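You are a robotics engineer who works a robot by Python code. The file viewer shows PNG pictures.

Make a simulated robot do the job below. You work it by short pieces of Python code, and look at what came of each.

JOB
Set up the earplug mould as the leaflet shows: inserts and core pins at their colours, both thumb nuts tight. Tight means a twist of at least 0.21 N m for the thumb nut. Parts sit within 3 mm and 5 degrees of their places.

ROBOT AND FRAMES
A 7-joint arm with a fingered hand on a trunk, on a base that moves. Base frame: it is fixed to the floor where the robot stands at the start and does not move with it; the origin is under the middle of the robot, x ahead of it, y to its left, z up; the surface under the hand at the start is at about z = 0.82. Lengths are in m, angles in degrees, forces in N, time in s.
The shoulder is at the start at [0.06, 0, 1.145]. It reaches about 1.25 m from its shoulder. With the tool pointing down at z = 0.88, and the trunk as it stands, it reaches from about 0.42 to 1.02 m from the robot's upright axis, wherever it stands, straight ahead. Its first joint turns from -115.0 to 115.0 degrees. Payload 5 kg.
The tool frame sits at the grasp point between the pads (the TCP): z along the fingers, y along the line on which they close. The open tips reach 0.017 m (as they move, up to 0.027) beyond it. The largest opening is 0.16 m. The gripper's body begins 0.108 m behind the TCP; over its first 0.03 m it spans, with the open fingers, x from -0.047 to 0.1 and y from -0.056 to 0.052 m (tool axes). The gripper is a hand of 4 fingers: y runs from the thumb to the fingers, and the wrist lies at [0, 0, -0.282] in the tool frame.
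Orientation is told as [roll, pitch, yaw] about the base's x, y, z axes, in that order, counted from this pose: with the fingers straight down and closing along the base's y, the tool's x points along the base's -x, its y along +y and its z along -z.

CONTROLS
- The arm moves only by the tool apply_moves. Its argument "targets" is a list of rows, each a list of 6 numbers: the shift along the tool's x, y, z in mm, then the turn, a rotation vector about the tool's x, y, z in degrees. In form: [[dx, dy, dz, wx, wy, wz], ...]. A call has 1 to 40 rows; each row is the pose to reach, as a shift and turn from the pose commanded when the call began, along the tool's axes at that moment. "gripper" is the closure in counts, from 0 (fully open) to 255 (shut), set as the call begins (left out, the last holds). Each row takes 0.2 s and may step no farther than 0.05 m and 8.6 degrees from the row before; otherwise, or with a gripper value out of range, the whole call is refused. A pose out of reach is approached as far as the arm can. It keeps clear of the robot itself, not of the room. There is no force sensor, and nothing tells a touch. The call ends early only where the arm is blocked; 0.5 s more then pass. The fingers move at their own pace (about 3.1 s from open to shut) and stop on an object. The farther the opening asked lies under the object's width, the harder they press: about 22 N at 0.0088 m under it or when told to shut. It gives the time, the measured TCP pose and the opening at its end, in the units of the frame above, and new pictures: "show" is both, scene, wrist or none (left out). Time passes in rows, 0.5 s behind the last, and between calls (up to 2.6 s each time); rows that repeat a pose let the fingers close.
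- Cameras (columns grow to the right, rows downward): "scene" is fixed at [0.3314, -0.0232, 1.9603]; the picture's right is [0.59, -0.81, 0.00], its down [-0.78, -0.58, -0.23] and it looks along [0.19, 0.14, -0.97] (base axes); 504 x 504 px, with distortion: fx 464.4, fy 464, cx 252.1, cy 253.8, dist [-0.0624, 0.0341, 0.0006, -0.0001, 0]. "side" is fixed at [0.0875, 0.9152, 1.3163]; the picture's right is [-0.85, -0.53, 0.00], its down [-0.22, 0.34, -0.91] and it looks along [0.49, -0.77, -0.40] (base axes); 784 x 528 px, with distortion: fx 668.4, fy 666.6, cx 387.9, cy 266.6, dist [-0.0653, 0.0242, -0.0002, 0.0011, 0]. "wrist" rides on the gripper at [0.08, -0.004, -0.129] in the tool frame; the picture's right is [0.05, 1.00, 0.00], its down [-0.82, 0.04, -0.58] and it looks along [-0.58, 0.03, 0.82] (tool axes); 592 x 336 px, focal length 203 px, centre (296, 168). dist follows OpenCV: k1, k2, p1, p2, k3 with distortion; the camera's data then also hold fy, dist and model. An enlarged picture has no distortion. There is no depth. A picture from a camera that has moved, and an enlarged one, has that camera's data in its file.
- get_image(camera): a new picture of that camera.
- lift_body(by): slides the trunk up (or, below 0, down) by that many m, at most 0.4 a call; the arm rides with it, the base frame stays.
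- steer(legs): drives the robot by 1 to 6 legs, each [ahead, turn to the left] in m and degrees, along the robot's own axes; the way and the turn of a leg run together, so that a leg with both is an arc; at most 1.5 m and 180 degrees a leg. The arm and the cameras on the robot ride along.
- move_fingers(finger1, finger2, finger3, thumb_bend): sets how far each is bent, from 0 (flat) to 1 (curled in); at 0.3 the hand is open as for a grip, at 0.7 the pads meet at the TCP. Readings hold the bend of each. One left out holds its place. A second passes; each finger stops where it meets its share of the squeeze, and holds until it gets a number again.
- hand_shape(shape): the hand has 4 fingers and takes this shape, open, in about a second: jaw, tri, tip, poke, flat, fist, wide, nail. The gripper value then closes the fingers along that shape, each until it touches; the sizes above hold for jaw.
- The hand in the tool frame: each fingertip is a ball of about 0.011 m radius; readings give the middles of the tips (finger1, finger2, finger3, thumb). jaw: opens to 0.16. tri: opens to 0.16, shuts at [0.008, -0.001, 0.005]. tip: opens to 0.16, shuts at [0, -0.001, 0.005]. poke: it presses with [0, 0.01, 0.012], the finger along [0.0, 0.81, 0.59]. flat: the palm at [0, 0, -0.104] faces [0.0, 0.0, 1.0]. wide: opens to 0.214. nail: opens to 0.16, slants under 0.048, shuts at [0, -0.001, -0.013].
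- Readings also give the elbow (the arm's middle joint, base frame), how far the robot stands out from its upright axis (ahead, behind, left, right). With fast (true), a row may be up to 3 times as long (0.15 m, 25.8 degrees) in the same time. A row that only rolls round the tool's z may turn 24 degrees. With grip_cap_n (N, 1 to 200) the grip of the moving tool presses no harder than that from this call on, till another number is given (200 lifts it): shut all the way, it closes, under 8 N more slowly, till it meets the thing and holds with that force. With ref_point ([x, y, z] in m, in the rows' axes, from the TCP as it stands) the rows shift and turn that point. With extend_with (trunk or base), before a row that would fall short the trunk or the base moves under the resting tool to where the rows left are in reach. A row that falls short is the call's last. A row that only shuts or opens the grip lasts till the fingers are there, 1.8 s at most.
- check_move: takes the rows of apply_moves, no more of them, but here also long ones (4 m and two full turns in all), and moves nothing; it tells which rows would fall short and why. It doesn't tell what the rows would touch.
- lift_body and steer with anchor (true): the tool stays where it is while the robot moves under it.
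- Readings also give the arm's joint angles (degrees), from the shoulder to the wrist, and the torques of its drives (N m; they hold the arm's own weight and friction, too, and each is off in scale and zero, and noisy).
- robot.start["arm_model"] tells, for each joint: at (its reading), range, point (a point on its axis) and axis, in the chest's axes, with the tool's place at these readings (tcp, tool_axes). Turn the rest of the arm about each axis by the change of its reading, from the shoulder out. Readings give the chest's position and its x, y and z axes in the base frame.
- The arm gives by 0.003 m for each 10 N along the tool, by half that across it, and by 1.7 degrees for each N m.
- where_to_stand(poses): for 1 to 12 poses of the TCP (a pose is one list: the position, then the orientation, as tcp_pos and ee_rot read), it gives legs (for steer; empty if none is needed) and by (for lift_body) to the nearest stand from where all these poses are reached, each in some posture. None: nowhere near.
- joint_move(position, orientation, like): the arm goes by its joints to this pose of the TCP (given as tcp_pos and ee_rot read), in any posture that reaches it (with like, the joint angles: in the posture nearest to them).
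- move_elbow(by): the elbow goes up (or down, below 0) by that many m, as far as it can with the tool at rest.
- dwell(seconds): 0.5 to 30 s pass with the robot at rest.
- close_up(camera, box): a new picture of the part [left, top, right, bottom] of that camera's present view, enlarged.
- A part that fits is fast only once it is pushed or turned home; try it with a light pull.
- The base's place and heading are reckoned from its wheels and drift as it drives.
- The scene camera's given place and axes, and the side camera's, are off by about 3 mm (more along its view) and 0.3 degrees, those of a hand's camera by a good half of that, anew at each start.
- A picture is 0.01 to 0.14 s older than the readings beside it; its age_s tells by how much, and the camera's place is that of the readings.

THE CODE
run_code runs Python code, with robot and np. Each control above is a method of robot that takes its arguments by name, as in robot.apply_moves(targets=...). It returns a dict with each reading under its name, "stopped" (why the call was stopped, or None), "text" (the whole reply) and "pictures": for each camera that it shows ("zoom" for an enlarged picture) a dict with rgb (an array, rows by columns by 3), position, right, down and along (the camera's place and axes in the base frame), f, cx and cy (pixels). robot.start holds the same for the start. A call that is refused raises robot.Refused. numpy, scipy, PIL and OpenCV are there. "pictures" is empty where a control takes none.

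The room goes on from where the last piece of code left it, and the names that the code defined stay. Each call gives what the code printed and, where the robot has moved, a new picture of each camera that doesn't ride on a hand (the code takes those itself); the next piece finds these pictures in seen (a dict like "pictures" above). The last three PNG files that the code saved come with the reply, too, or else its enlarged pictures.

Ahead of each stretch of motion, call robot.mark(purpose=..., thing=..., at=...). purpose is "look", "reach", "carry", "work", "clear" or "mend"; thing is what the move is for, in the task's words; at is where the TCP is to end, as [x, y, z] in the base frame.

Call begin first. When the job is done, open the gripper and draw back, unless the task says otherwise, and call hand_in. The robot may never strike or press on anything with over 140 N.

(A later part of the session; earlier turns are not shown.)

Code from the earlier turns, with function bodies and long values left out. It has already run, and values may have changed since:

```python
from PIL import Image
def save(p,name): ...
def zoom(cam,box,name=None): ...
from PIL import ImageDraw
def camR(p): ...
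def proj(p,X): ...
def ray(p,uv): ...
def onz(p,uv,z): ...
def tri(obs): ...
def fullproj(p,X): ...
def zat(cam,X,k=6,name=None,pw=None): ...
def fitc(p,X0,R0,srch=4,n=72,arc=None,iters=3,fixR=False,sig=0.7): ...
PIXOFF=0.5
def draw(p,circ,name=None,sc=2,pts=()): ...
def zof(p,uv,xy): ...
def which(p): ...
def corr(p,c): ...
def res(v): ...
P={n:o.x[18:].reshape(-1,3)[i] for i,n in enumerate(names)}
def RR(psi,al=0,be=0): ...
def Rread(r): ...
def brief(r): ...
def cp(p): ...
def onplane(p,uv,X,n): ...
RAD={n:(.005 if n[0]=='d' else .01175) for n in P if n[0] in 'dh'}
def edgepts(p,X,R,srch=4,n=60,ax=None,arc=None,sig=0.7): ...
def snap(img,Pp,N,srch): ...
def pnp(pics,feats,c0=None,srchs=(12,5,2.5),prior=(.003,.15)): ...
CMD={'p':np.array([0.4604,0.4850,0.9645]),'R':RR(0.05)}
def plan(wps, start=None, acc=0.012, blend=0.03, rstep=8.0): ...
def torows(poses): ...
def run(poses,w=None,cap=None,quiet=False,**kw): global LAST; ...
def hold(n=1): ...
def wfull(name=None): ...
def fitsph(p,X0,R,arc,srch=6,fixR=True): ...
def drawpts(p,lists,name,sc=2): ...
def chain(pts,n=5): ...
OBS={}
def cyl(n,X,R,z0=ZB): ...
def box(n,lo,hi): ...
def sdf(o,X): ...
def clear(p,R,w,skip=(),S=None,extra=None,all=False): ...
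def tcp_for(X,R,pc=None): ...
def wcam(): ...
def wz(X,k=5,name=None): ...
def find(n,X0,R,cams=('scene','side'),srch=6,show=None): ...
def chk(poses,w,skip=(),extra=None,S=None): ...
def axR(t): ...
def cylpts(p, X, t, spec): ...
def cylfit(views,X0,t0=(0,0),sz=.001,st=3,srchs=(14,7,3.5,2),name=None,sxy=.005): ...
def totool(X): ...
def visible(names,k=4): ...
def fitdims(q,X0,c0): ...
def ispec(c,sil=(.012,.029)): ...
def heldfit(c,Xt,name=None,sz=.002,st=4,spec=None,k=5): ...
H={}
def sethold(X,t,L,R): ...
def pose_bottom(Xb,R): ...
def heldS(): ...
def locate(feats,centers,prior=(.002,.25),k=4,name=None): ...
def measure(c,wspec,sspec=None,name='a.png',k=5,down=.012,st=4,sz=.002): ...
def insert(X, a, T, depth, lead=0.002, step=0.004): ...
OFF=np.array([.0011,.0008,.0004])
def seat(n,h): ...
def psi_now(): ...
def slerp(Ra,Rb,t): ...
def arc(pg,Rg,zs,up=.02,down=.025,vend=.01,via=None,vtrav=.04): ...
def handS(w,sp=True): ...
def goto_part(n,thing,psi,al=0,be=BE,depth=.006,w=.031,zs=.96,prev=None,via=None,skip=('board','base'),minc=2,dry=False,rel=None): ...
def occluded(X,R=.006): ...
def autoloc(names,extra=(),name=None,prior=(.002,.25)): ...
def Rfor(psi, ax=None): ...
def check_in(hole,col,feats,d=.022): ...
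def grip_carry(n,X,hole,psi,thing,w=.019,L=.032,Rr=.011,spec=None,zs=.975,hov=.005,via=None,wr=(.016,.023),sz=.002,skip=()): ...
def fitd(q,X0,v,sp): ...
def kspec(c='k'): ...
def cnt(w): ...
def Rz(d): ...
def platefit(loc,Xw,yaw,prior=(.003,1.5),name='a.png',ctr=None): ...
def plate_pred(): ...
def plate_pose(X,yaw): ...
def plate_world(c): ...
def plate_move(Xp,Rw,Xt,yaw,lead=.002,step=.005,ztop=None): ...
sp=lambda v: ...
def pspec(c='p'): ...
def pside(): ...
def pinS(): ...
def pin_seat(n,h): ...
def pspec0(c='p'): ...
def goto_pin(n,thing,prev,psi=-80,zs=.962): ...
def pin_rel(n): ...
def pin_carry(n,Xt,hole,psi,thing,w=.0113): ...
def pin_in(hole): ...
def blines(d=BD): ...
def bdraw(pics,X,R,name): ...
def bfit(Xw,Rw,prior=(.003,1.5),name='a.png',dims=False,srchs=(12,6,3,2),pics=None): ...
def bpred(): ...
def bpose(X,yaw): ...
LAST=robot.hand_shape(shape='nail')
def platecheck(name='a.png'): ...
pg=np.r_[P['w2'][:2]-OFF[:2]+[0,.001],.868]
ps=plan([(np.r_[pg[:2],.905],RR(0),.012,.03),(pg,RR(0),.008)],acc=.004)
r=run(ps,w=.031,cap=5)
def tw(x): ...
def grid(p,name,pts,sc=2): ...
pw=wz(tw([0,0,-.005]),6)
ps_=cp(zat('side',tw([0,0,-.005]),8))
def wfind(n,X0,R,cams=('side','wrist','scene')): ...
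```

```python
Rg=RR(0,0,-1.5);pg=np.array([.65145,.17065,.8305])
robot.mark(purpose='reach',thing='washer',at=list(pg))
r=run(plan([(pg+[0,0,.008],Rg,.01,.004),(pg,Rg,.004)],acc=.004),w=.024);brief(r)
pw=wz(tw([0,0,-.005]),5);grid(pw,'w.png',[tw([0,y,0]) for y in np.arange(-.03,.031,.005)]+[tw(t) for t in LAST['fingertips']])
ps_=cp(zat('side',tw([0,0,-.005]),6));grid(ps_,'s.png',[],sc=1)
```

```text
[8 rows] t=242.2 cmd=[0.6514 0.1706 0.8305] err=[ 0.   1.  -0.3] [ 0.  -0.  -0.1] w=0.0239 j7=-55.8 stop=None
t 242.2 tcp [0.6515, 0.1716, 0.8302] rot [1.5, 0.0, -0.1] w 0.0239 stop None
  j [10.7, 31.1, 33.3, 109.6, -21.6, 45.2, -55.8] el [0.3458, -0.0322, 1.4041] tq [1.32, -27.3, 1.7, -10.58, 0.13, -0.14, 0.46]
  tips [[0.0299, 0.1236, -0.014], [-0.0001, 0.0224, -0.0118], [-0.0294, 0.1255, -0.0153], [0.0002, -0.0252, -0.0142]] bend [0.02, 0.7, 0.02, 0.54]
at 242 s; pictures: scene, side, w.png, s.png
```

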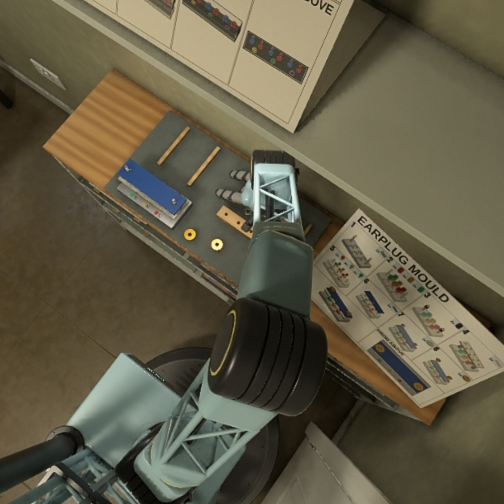

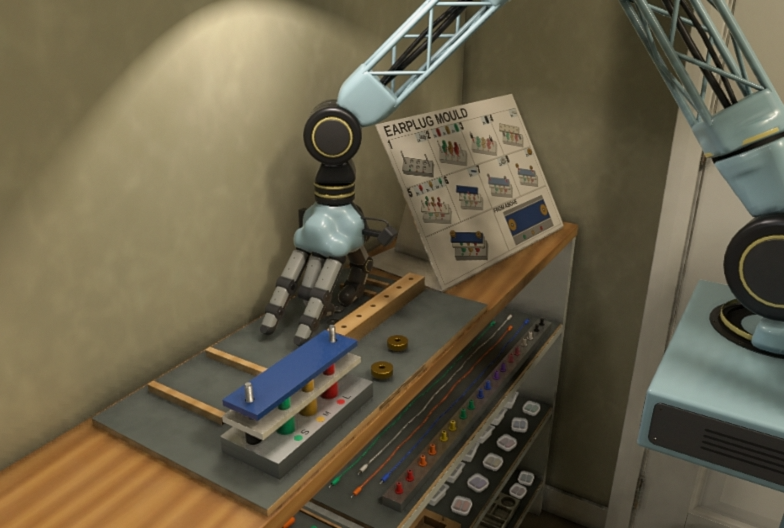

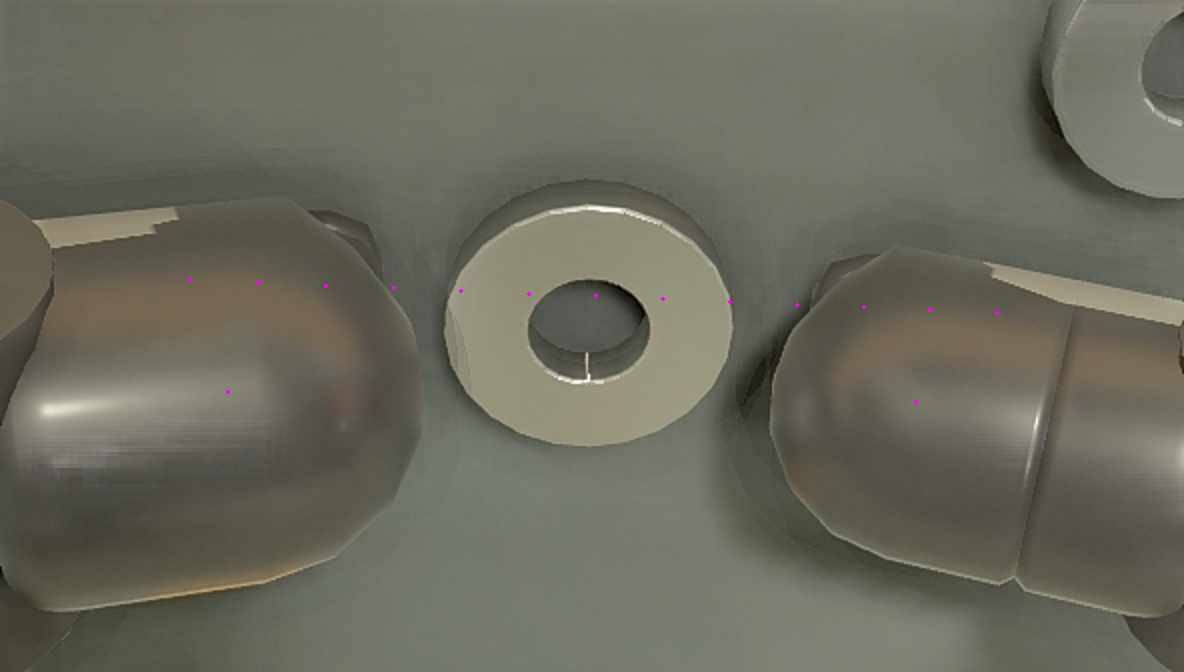

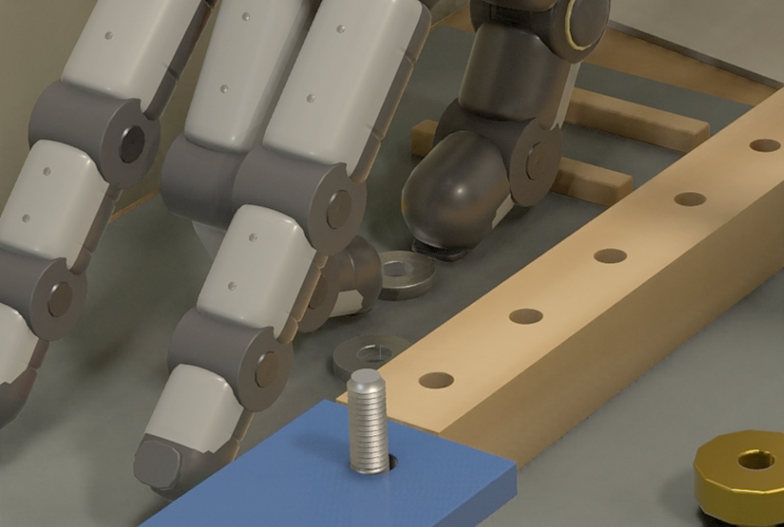

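```python
X,ims=wfind('w2',P['w2'],.0105,cams=('side','wrist'))
c=locate(['w1','w2'],[P['w2'],P['w1']],prior=(.003,.01))
p=cp(zoom('side',[325,296,365,323]));grid(p,'s.png',[[.6535,y,.8317] for y in np.arange(.15,.195,.005)],sc=2)
p=wz(tw([0.005,-.012,0]),10);grid(p,'w.png',[])
```

```text
w2 side [654.1399 170.0825 835.5981] 10.72 0.26
  w2 wrist [652.5109 170.799  835.5981] 10.42 0.12
  tri [652.94 170.94 835.94] [0.56 0.56]
  pnp [ 0.75 -1.36  0.39] [-0.   0.   0.5] res 0.21 n 4
at 242 s; pictures: s.png, w.png
```

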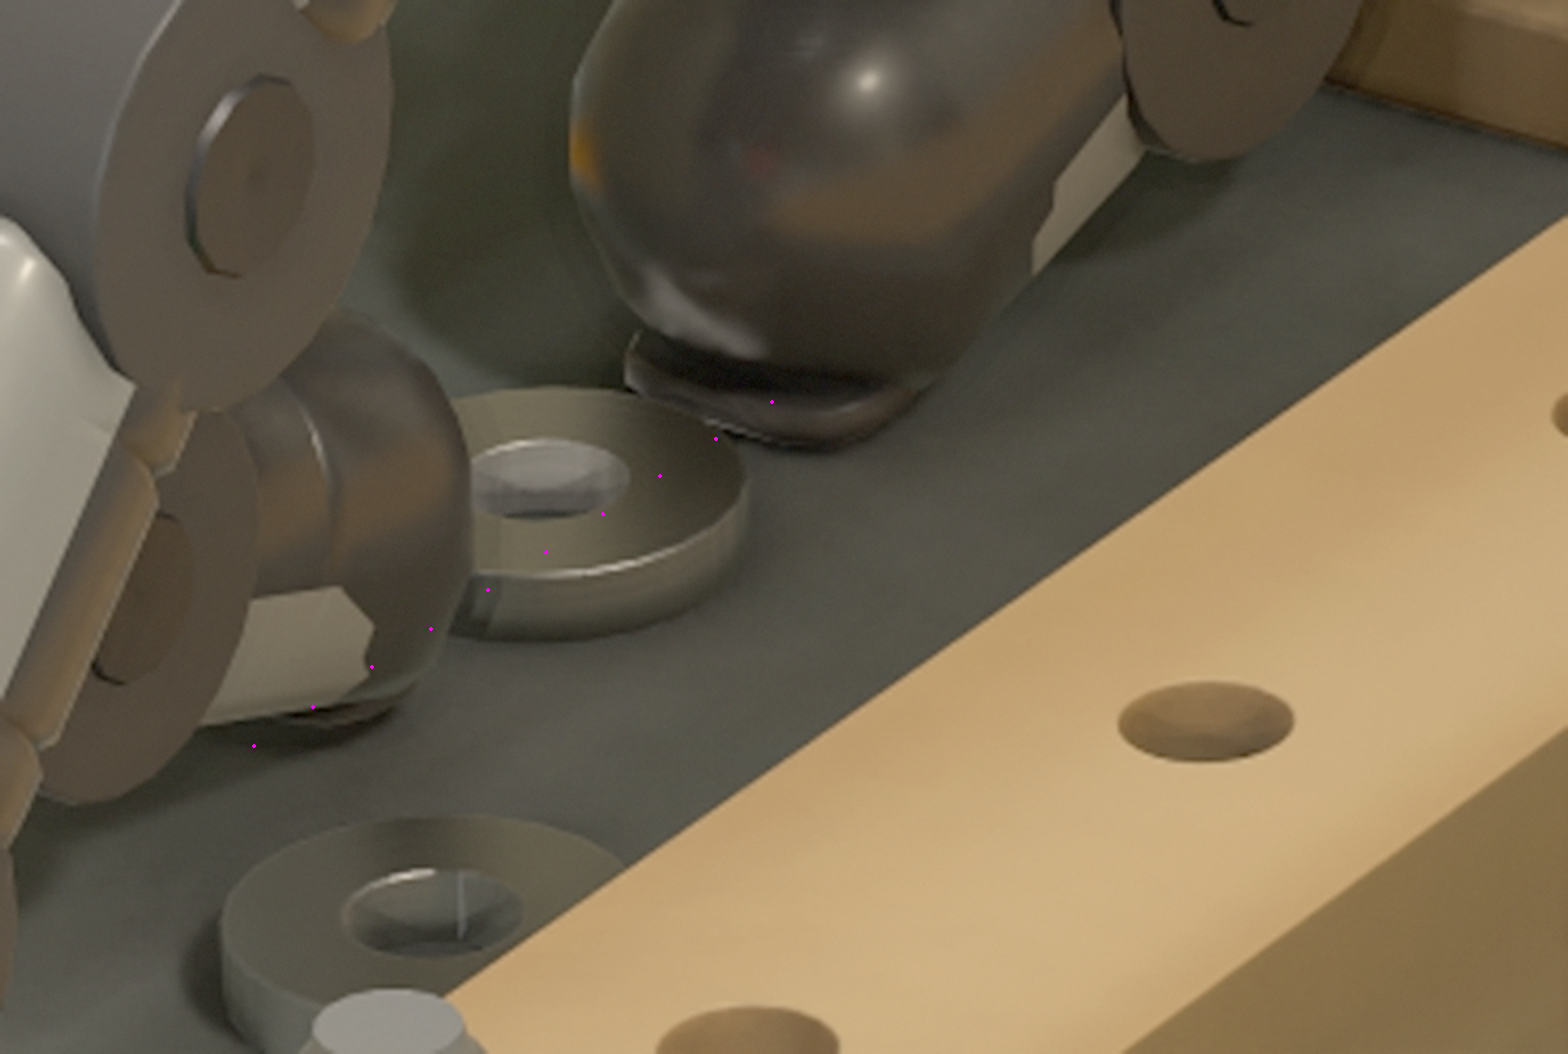

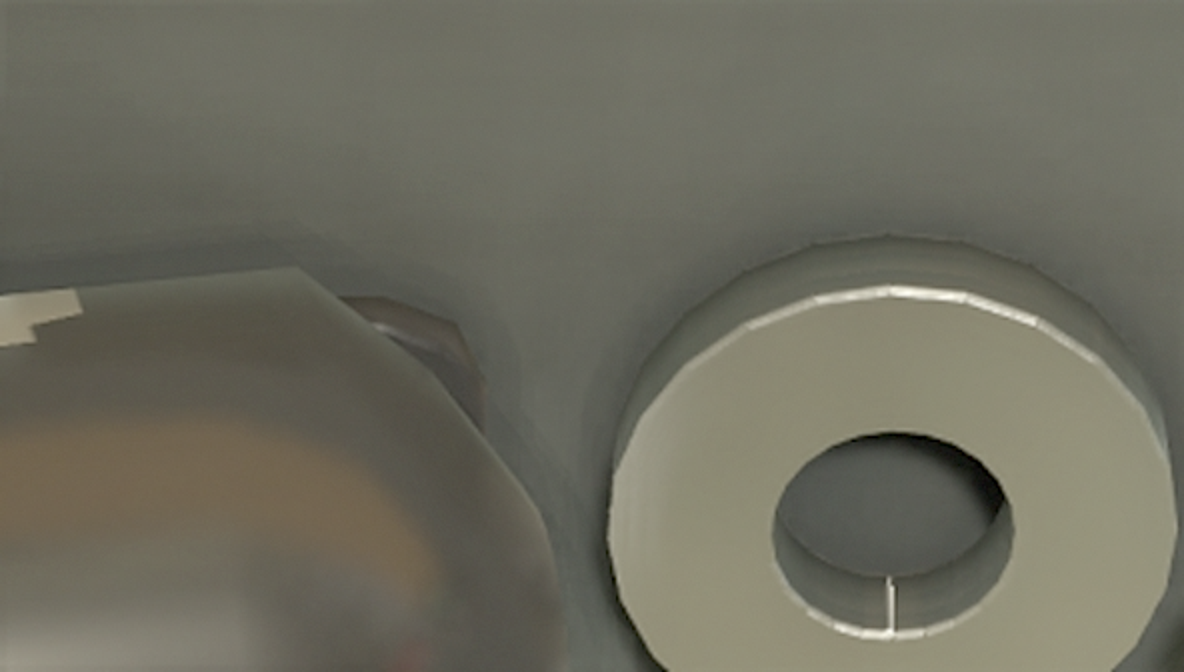

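```python
q=(CMD['p']-[0,0,.0004],CMD['R'].copy())
r=run([q]*6,w=0,cap=5);brief(r)
pw=wz(tw([0,0,-.005]),5);grid(pw,'w.png',[tw(t) for t in LAST['fingertips']])
p=cp(zoom('side',[315,290,375,330]));grid(p,'s.png',[],sc=1)
```

```text
[6 rows] t=244.7 cmd=[0.6514 0.1706 0.8301] err=[0.8 2.8 3.8] [ 1.3 -0.2 -0.1] w=0.0096 j7=-56.8 stop=None
t 244.7 tcp [0.6522, 0.1734, 0.8339] rot [2.8, -0.2, -0.1] w 0.0096 stop None
  j [11.7, 31.1, 34.1, 109.7, -20.6, 44.6, -56.8] el [0.3454, -0.0345, 1.4017] tq [4.02, -24.73, 0.86, -8.32, -0.45, 1.12, 0.28]
  tips [[0.0301, 0.1062, -0.0012], [0.0005, 0.015, -0.0115], [-0.0306, 0.1058, -0.0003], [-0.0007, -0.0201, -0.0135]] bend [0.18, 0.72, 0.15, 0.57]
at 245 s; pictures: scene, side, w.png, s.png
```

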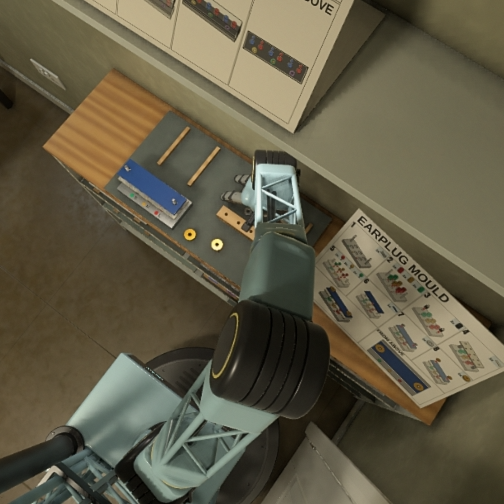

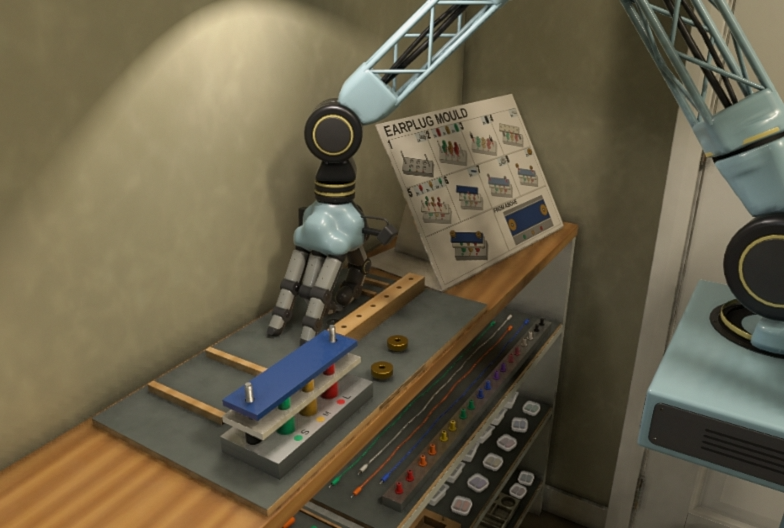

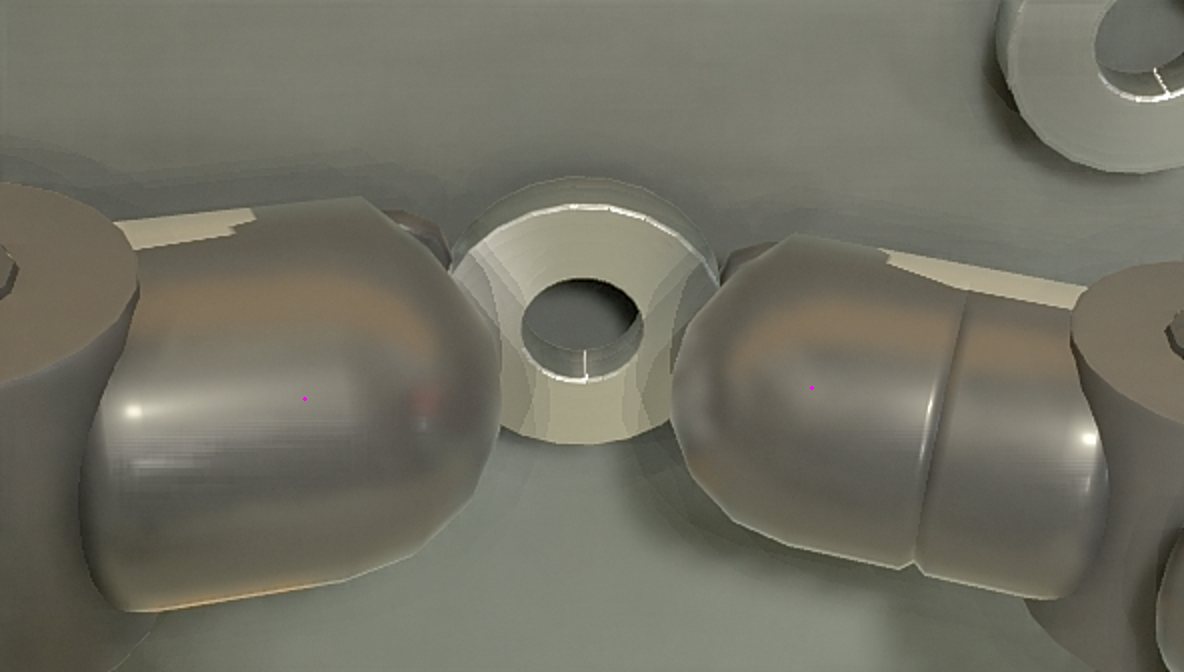

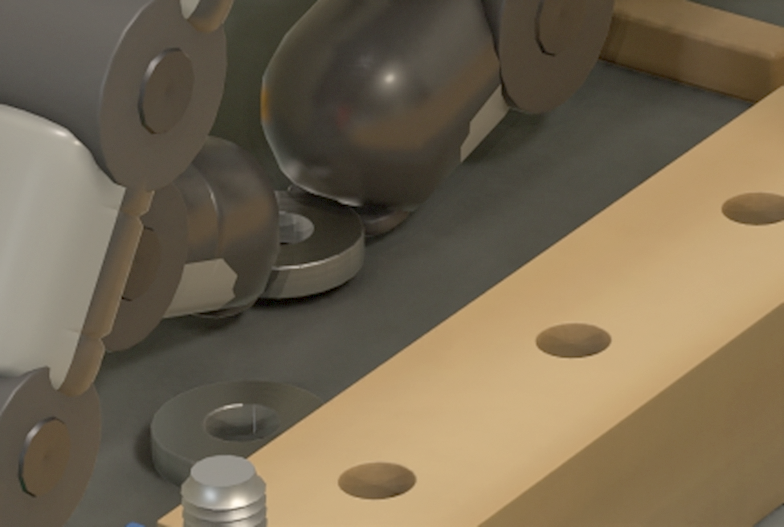

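```python
OBS['blue']=('b',np.array([.4997,.334,.8975]),np.array([.5501,.5142,.9055]))
p0=CMD['p'].copy();R_=CMD['R'].copy();Rg=RR(0,0,-1)
pg=np.r_[P['stL'][:2]-OFF[:2]+[0,.0007],.9315]
ps=plan([(p0+[0,0,.026],R_,.008,.006),(np.r_[p0[:2]+[-.01,.03],.955],R_,.03,.06),(np.r_[pg[:2],.955],Rg,.04,.018),(pg,Rg,.008)],acc=.007)
print(np.array([p for p,_ in ps]).round(4))
robot.mark(purpose='carry',thing='washer',at=list(pg-[0,0,.025]))
r=run(ps);brief(r)
pw=wz(tw([0,0,0]),4);grid(pw,'w.png',[tw(t) for t in LAST['fingertips']])
p=cp(zat('side',P['stL'],6));grid(p,'s.png',[],sc=1)
```

```text
[[0.6514 0.1706 0.8335]
 [0.6514 0.1706 0.8414]
 [0.6514 0.1706 0.8494]
 [0.6512 0.1713 0.8573]
 [0.6504 0.1738 0.8666]
 [0.6488 0.1786 0.8822]
 [0.6466 0.1853 0.9043]
 [0.6421 0.1977 0.93  ]
 [0.6338 0.2197 0.9479]
 [0.6227 0.2479 0.9547]
 [0.6089 0.2828 0.955 ]
 [0.5942 0.3197 0.955 ]
 [0.5796 0.3566 0.955 ]
 [0.565  0.3932 0.955 ]
 [0.5524 0.4252 0.955 ]
 [0.5422 0.4508 0.955 ]
 [0.5346 0.4699 0.955 ]
 [0.5296 0.4827 0.955 ]
 [0.5265 0.4903 0.9541]
 [0.524  0.4967 0.9502]
 [0.5232 0.4988 0.9428]
 [0.5232 0.4988 0.9349]
 [0.5232 0.4988 0.9315]]
[23 rows] t=249.8 cmd=[0.5232 0.4988 0.9315] err=[-0.2  0.4 -0.9] [ 0.2 -0.1 -0.1] w=0.0096 j7=-26.4 stop=None
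t 249.8 tcp [0.523, 0.4992, 0.9306] rot [1.2, -0.1, -0.1] w 0.0096 stop None
  j [-19.8, 31.4, 37.4, 95.2, -20.6, 59.7, -26.4] el [0.3251, 0.1212, 1.4067] tq [1.2, -28.58, 2.72, -12.55, 0.06, 0.0, 0.42]
  tips [[0.0306, 0.1004, 0.0017], [0.0005, 0.015, -0.0115], [-0.03, 0.1066, -0.0012], [-0.0007, -0.0201, -0.0135]] bend [0.23, 0.72, 0.15, 0.57]
at 250 s; pictures: scene, side, w.png, s.png
```

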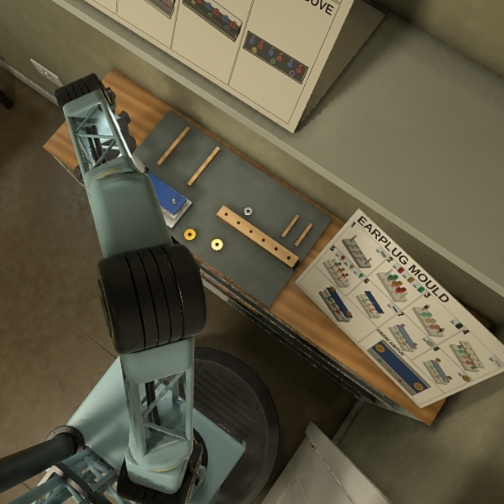

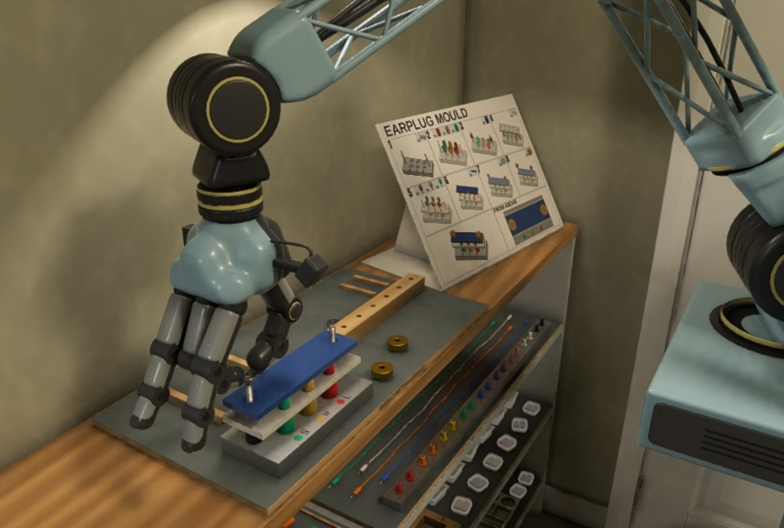

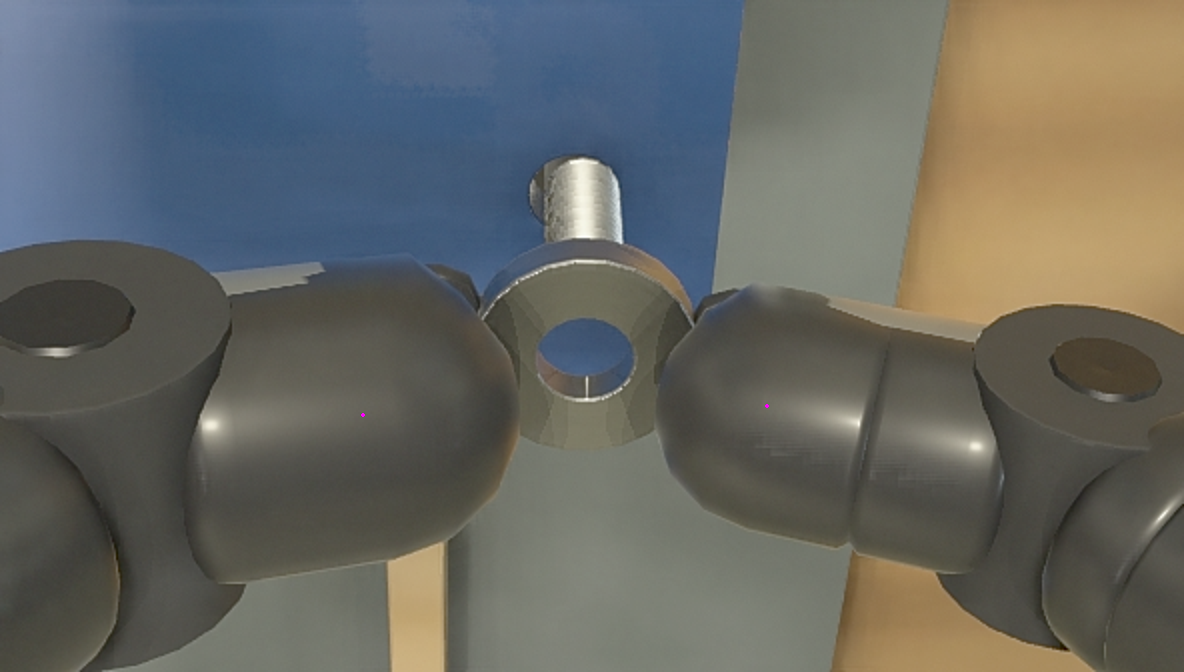

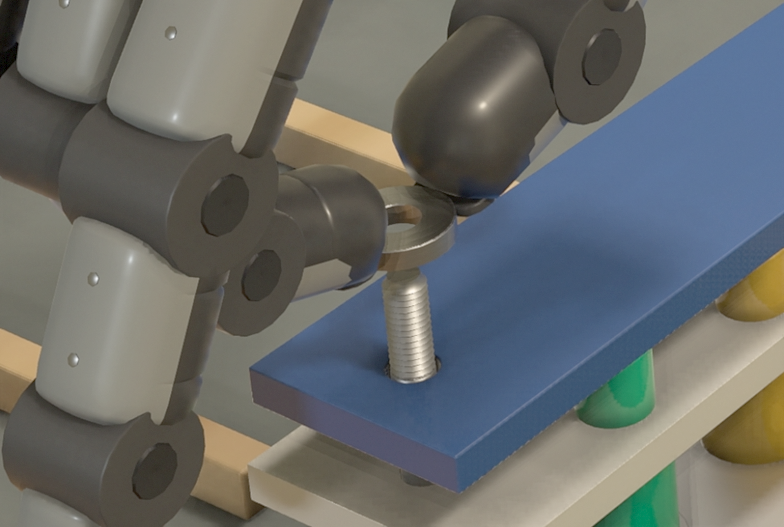

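```python
wfull('w.png');
```

```text
at 250 s; pictures: w.png
```

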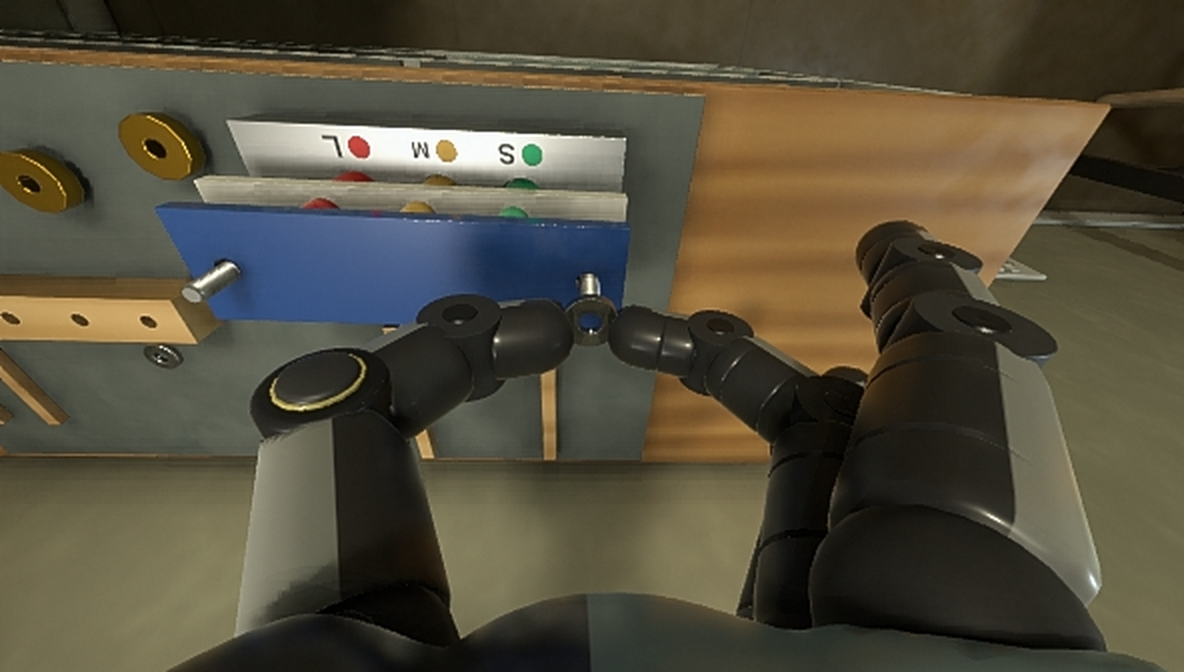

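```python
print(RAD['stR'],RAD['w1'],RAD['n1'])
c=locate(['dG','dY','dR','n1','n2','stR','w1'],[P['dY'],P['n1'],P['stR'],P['w1']])
H['top']=np.array([0,-.0008,-.0045]);H['ax']=CMD['R'].T@np.array([0,0,1.]);H['L']=.004
wsp=[('ring',.0044,0,(0,360)),('ring',.0105,0,(130,230)),('ring',.0105,0,(-45,45)),('ring',.0105,.004,(135,225))]
ssp=[('ring',.0105,0,(130,300)),('ring',.0105,.004,(125,205)),('ring',.0044,0,(150,330))]
X,a=measure(c,wsp,ssp,k=6,down=0);print((P['stL']*1e3).round(2))
p=corr(wz(P['stL']-[0,0,.01],6),c);draw(p,[(P['stL']-[0,0,d],.004) for d in(.0206,.015,.01)],'w.png');
```

```text
0.00295 0.0104 0.0046
  pnp [0.61 0.17 1.37] [-0.01  0.07 -0.06] res 0.2 n 9
  top [525.01 498.65 937.27] bottom [524.98 498.61 933.27] tilt [-0.55  0.41] res 0.14 | in tool [-0.29 -0.93 -4.11] [-0.34  1.54]
[524.26 498.9  926.06]
at 250 s; pictures: a.png, w.png
```

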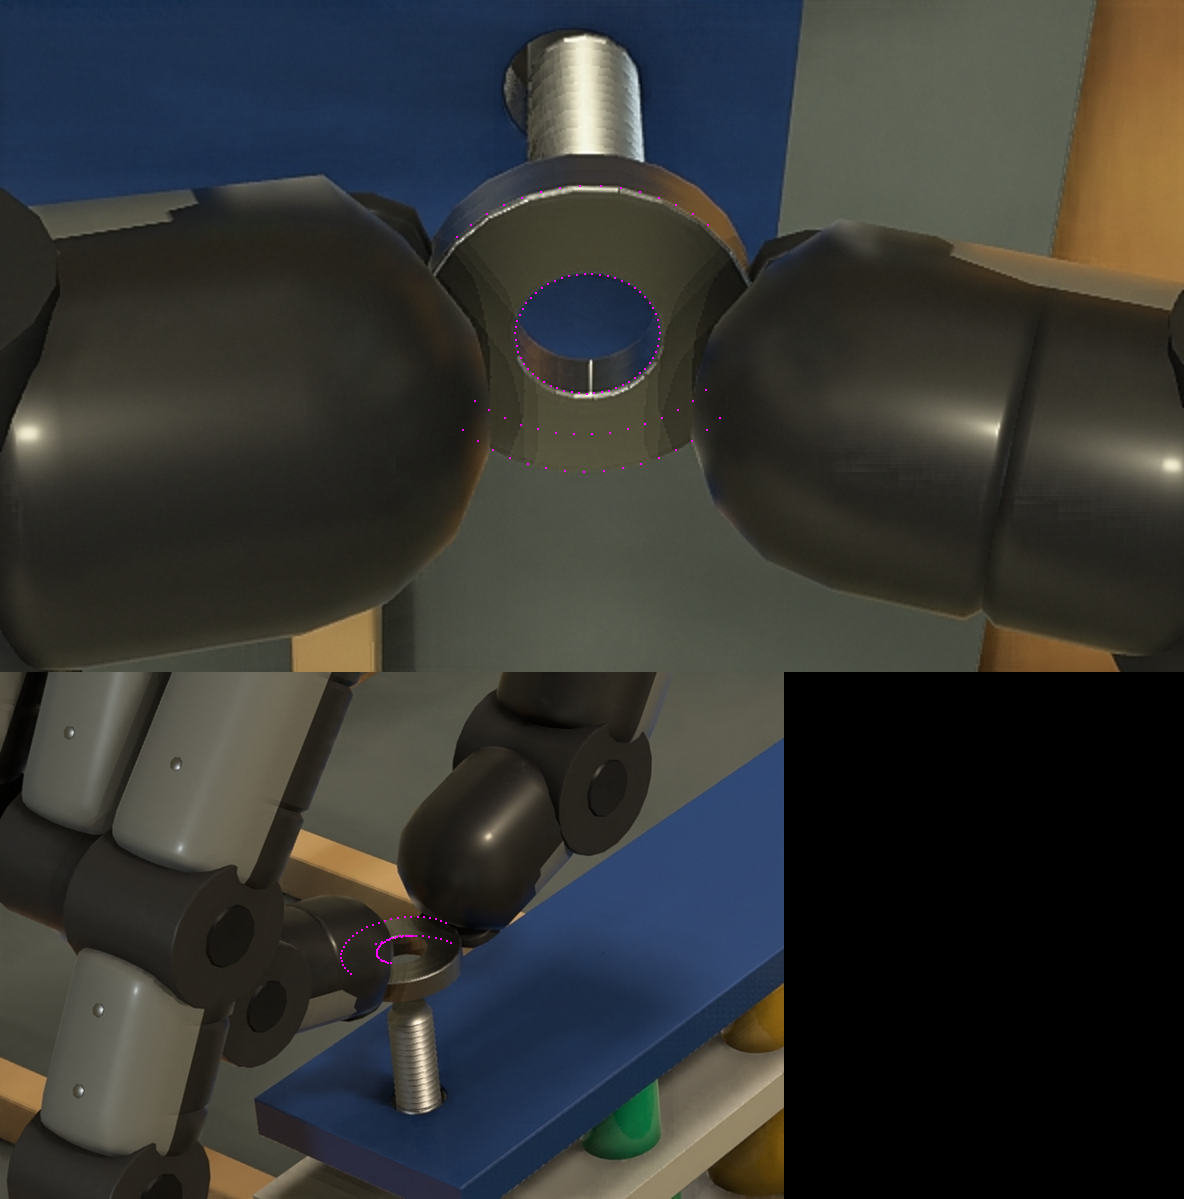

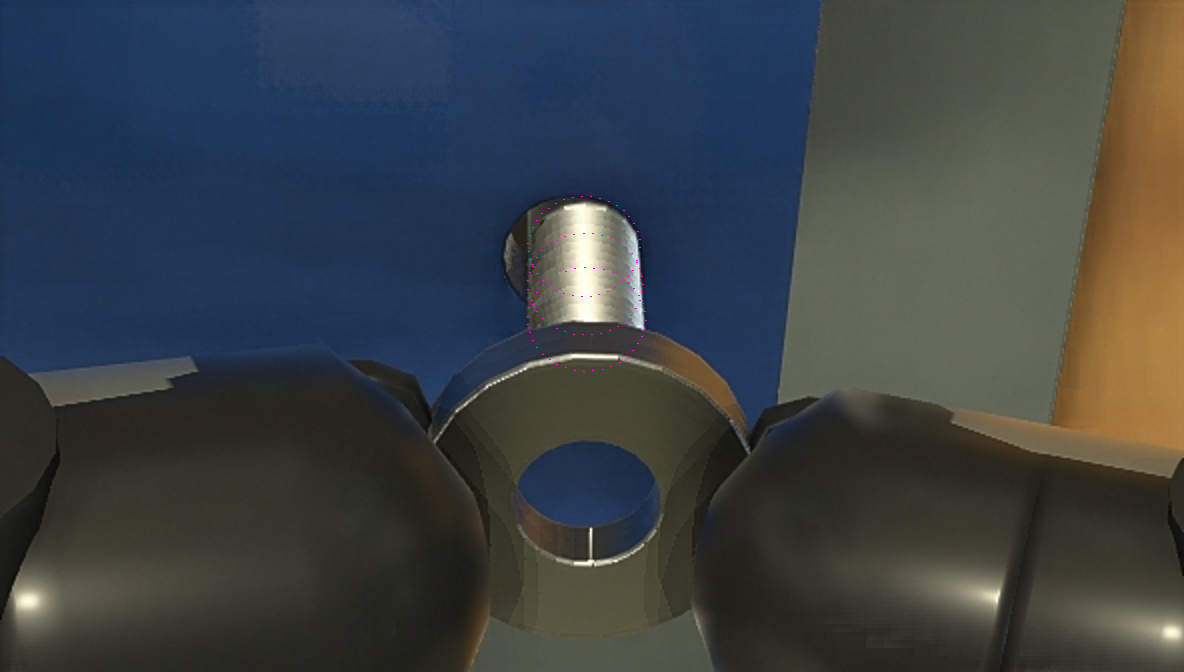

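```python
wsp=[('ring',.0044,0,(0,360)),('ring',.0105,0,(145,215)),('ring',.0105,0,(-60,60)),('ring',.0105,.004,(-55,55))]
ssp=[('ring',.0105,0,(-10,125)),('ring',.0105,.004,(-15,85)),('ring',.0044,0,(-20,200)),('ring',.0105,0,(170,200))]
X,a=measure(c,wsp,ssp,k=6,down=0);print((P['stL']*1e3).round(2))
```

```text
top [525.01 498.69 937.33] bottom [524.97 498.64 933.33] tilt [-0.61  0.58] res 0.25 | in tool [-0.29 -0.9  -4.18] [-0.51  1.59]
[524.26 498.9  926.06]
at 250 s; pictures: a.png
```

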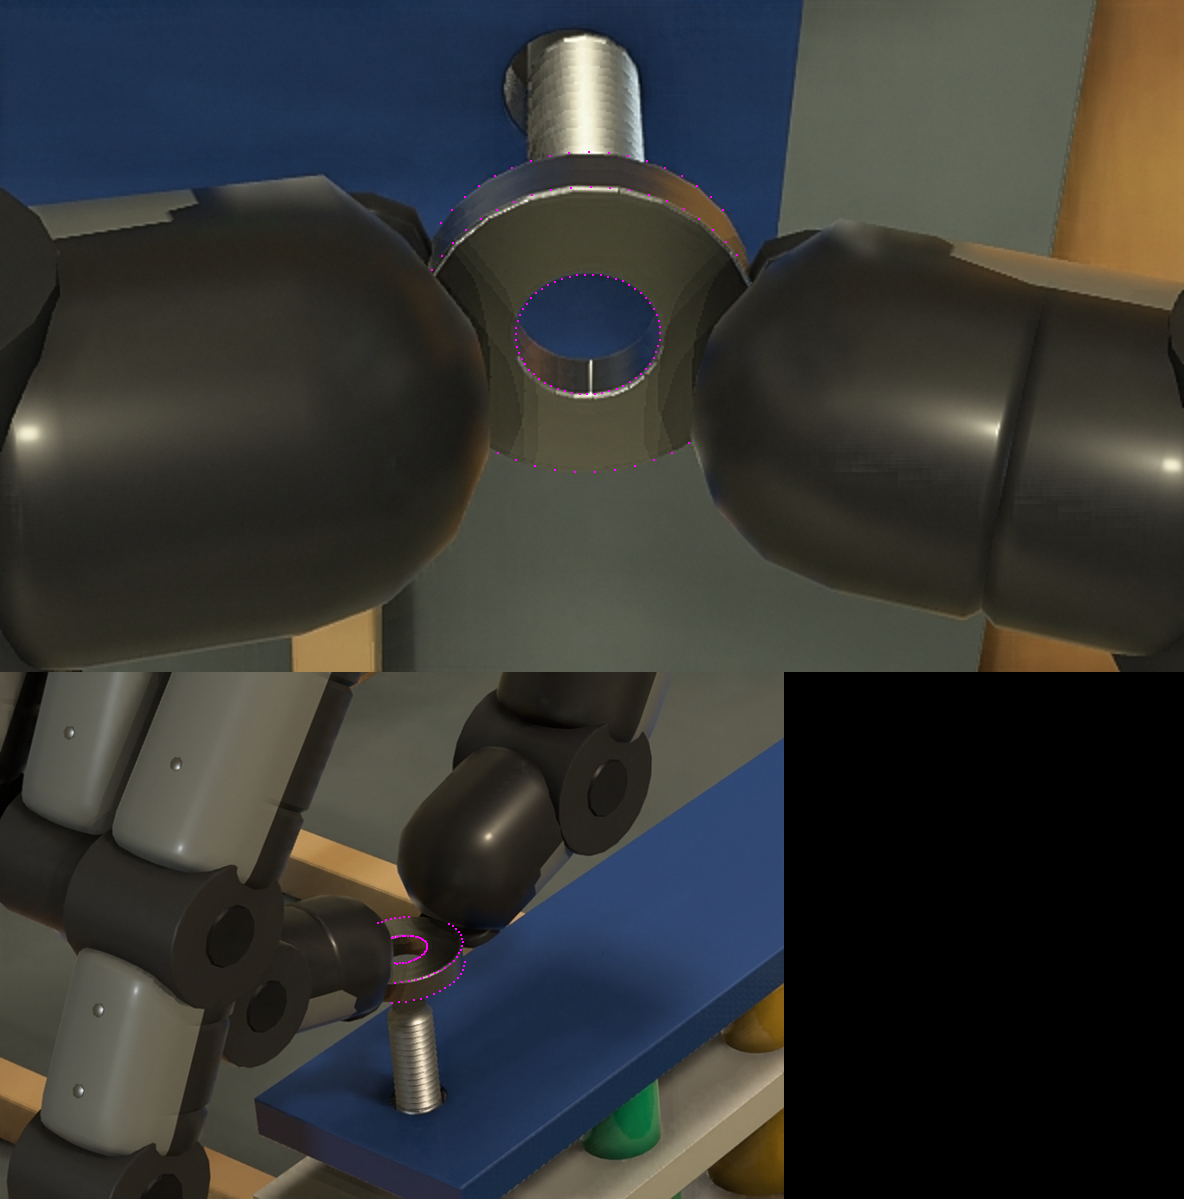

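```python
ps=insert(X+[.0001,0,0],a,P['stL'],.006,lead=.002,step=.004)
r=run(ps);brief(r)
pw=wz(tw([0,0,0]),6,'w.png');zat('side',P['stL'],6,'s.png');
```

```text
[5 rows] t=251.0 cmd=[0.5224 0.4991 0.9182] err=[ 0.2  0.6 -1. ] [-0.21  0.18 -0.1 ] w=0.0096 j7=-25.9 stop=None
t 251.0 tcp [0.5226, 0.4997, 0.9172] rot [1.4, -0.4, -0.1] w 0.0096 stop None
  j [-20.1, 31.7, 37.0, 96.4, -21.3, 57.7, -25.9] el [0.3247, 0.126, 1.3995] tq [1.19, -29.06, 3.18, -11.29, 0.01, -0.14, 0.48]
  tips [[0.0306, 0.1004, 0.0017], [0.0005, 0.015, -0.0115], [-0.03, 0.1066, -0.0012], [-0.0007, -0.0201, -0.0135]] bend [0.23, 0.72, 0.15, 0.57]
at 251 s; pictures: scene, side, w.png, s.png
```

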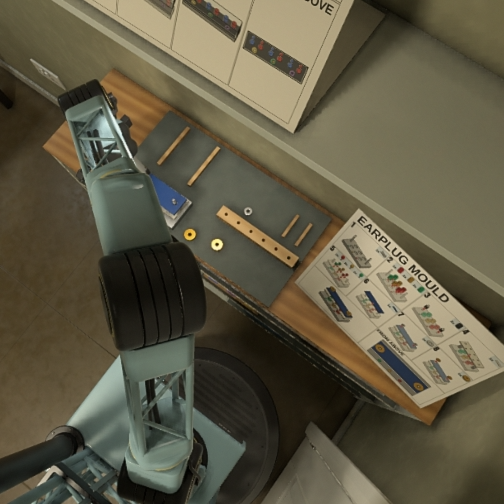

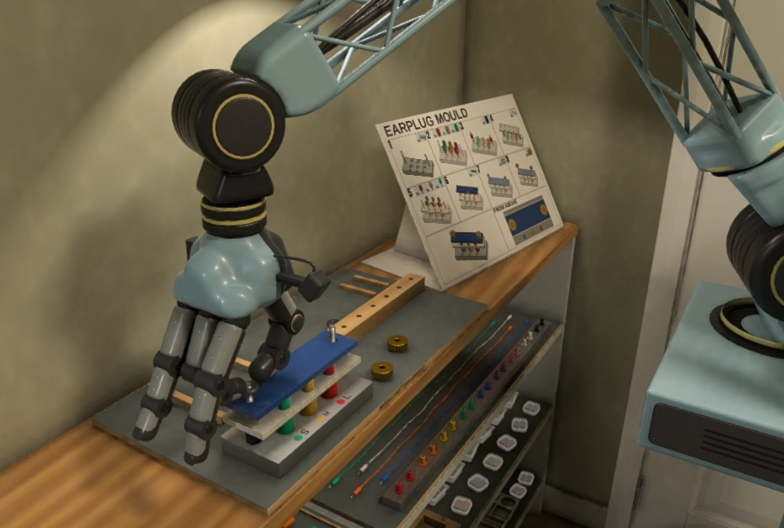

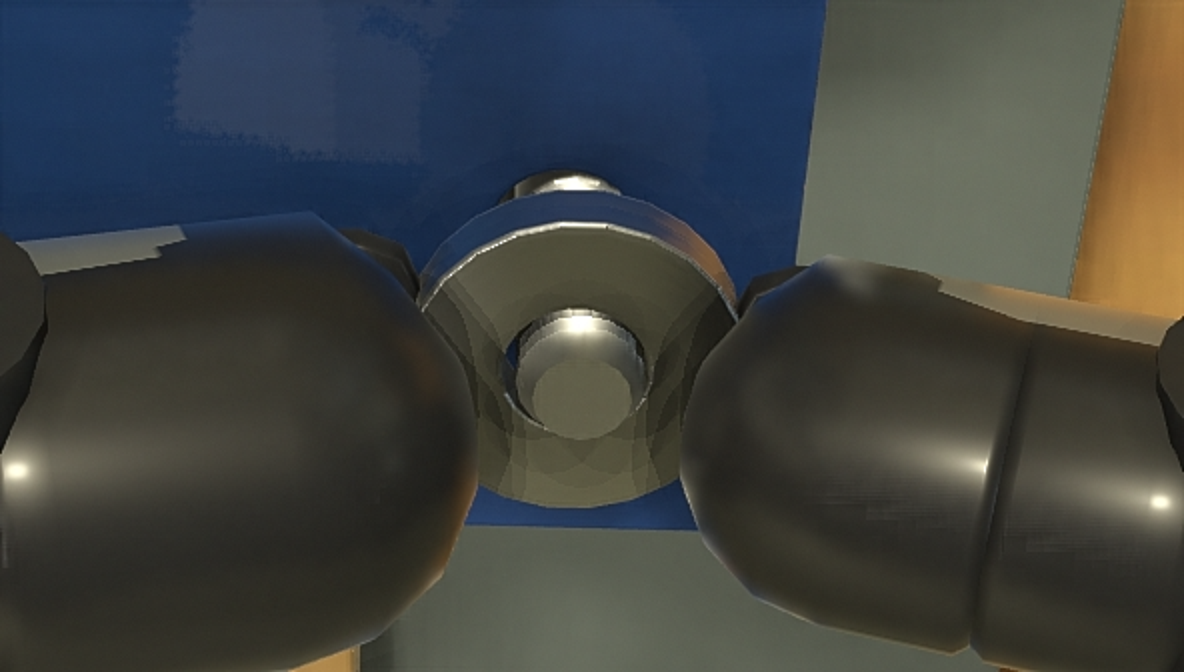

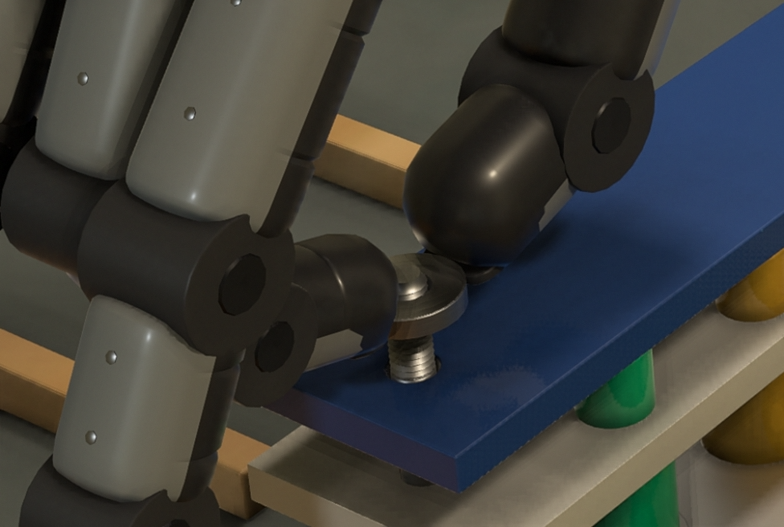

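```python
r=run(plan([(CMD['p']+[0,.0002,-.0134],CMD['R'],.005)],acc=.003));brief(r)
zat('side',P['stL']-[0,0,.012],6,'s0.png')
robot.mark(purpose='clear',thing='washer',at=list(CMD['p']+[0,0,.035]))
r=run(hold(1),w=.024);brief(r)
zat('side',P['stL']-[0,0,.012],6,'s.png');pw=wz(tw([0,0,0]),6,'w.png')
```

```text
[5 rows] t=252.2 cmd=[0.5224 0.4993 0.9048] err=[0.3 1.4 0.7] [-0.21  0.18 -0.2 ] w=0.0097 j7=-24.8 stop=None
t 252.2 tcp [0.5227, 0.5007, 0.9055] rot [1.4, -0.4, -0.2] w 0.0097 stop None
  j [-19.7, 32.8, 37.6, 97.0, -22.6, 56.7, -24.8] el [0.3339, 0.1245, 1.3931] tq [1.96, -29.04, 2.89, -12.25, 0.02, -0.24, 0.43]
  tips [[0.0306, 0.1004, 0.0017], [0.0005, 0.015, -0.0115], [-0.03, 0.1066, -0.0012], [-0.0007, -0.0201, -0.0135]] bend [0.23, 0.73, 0.15, 0.57]
[1 rows] t=253.7 cmd=[0.5224 0.4993 0.9048] err=[0.8 1.3 0.3] [-0.21  0.18 -0.1 ] w=0.0233 j7=-24.9 stop=None
t 253.7 tcp [0.5232, 0.5006, 0.9051] rot [1.4, -0.4, -0.1] w 0.0233 stop None
  j [-19.7, 32.8, 37.6, 97.0, -22.6, 56.7, -24.9] el [0.3339, 0.1245, 1.3931] tq [1.45, -29.85, 3.82, -11.61, 0.02, 0.09, 0.44]
  tips [[0.0297, 0.1216, -0.012], [0.0003, 0.0219, -0.011], [-0.0308, 0.124, -0.0142], [0.0003, -0.0244, -0.0137]] bend [0.04, 0.69, 0.01, 0.54]
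at 254 s; pictures: scene, side, s0.png, s.png, w.png
```

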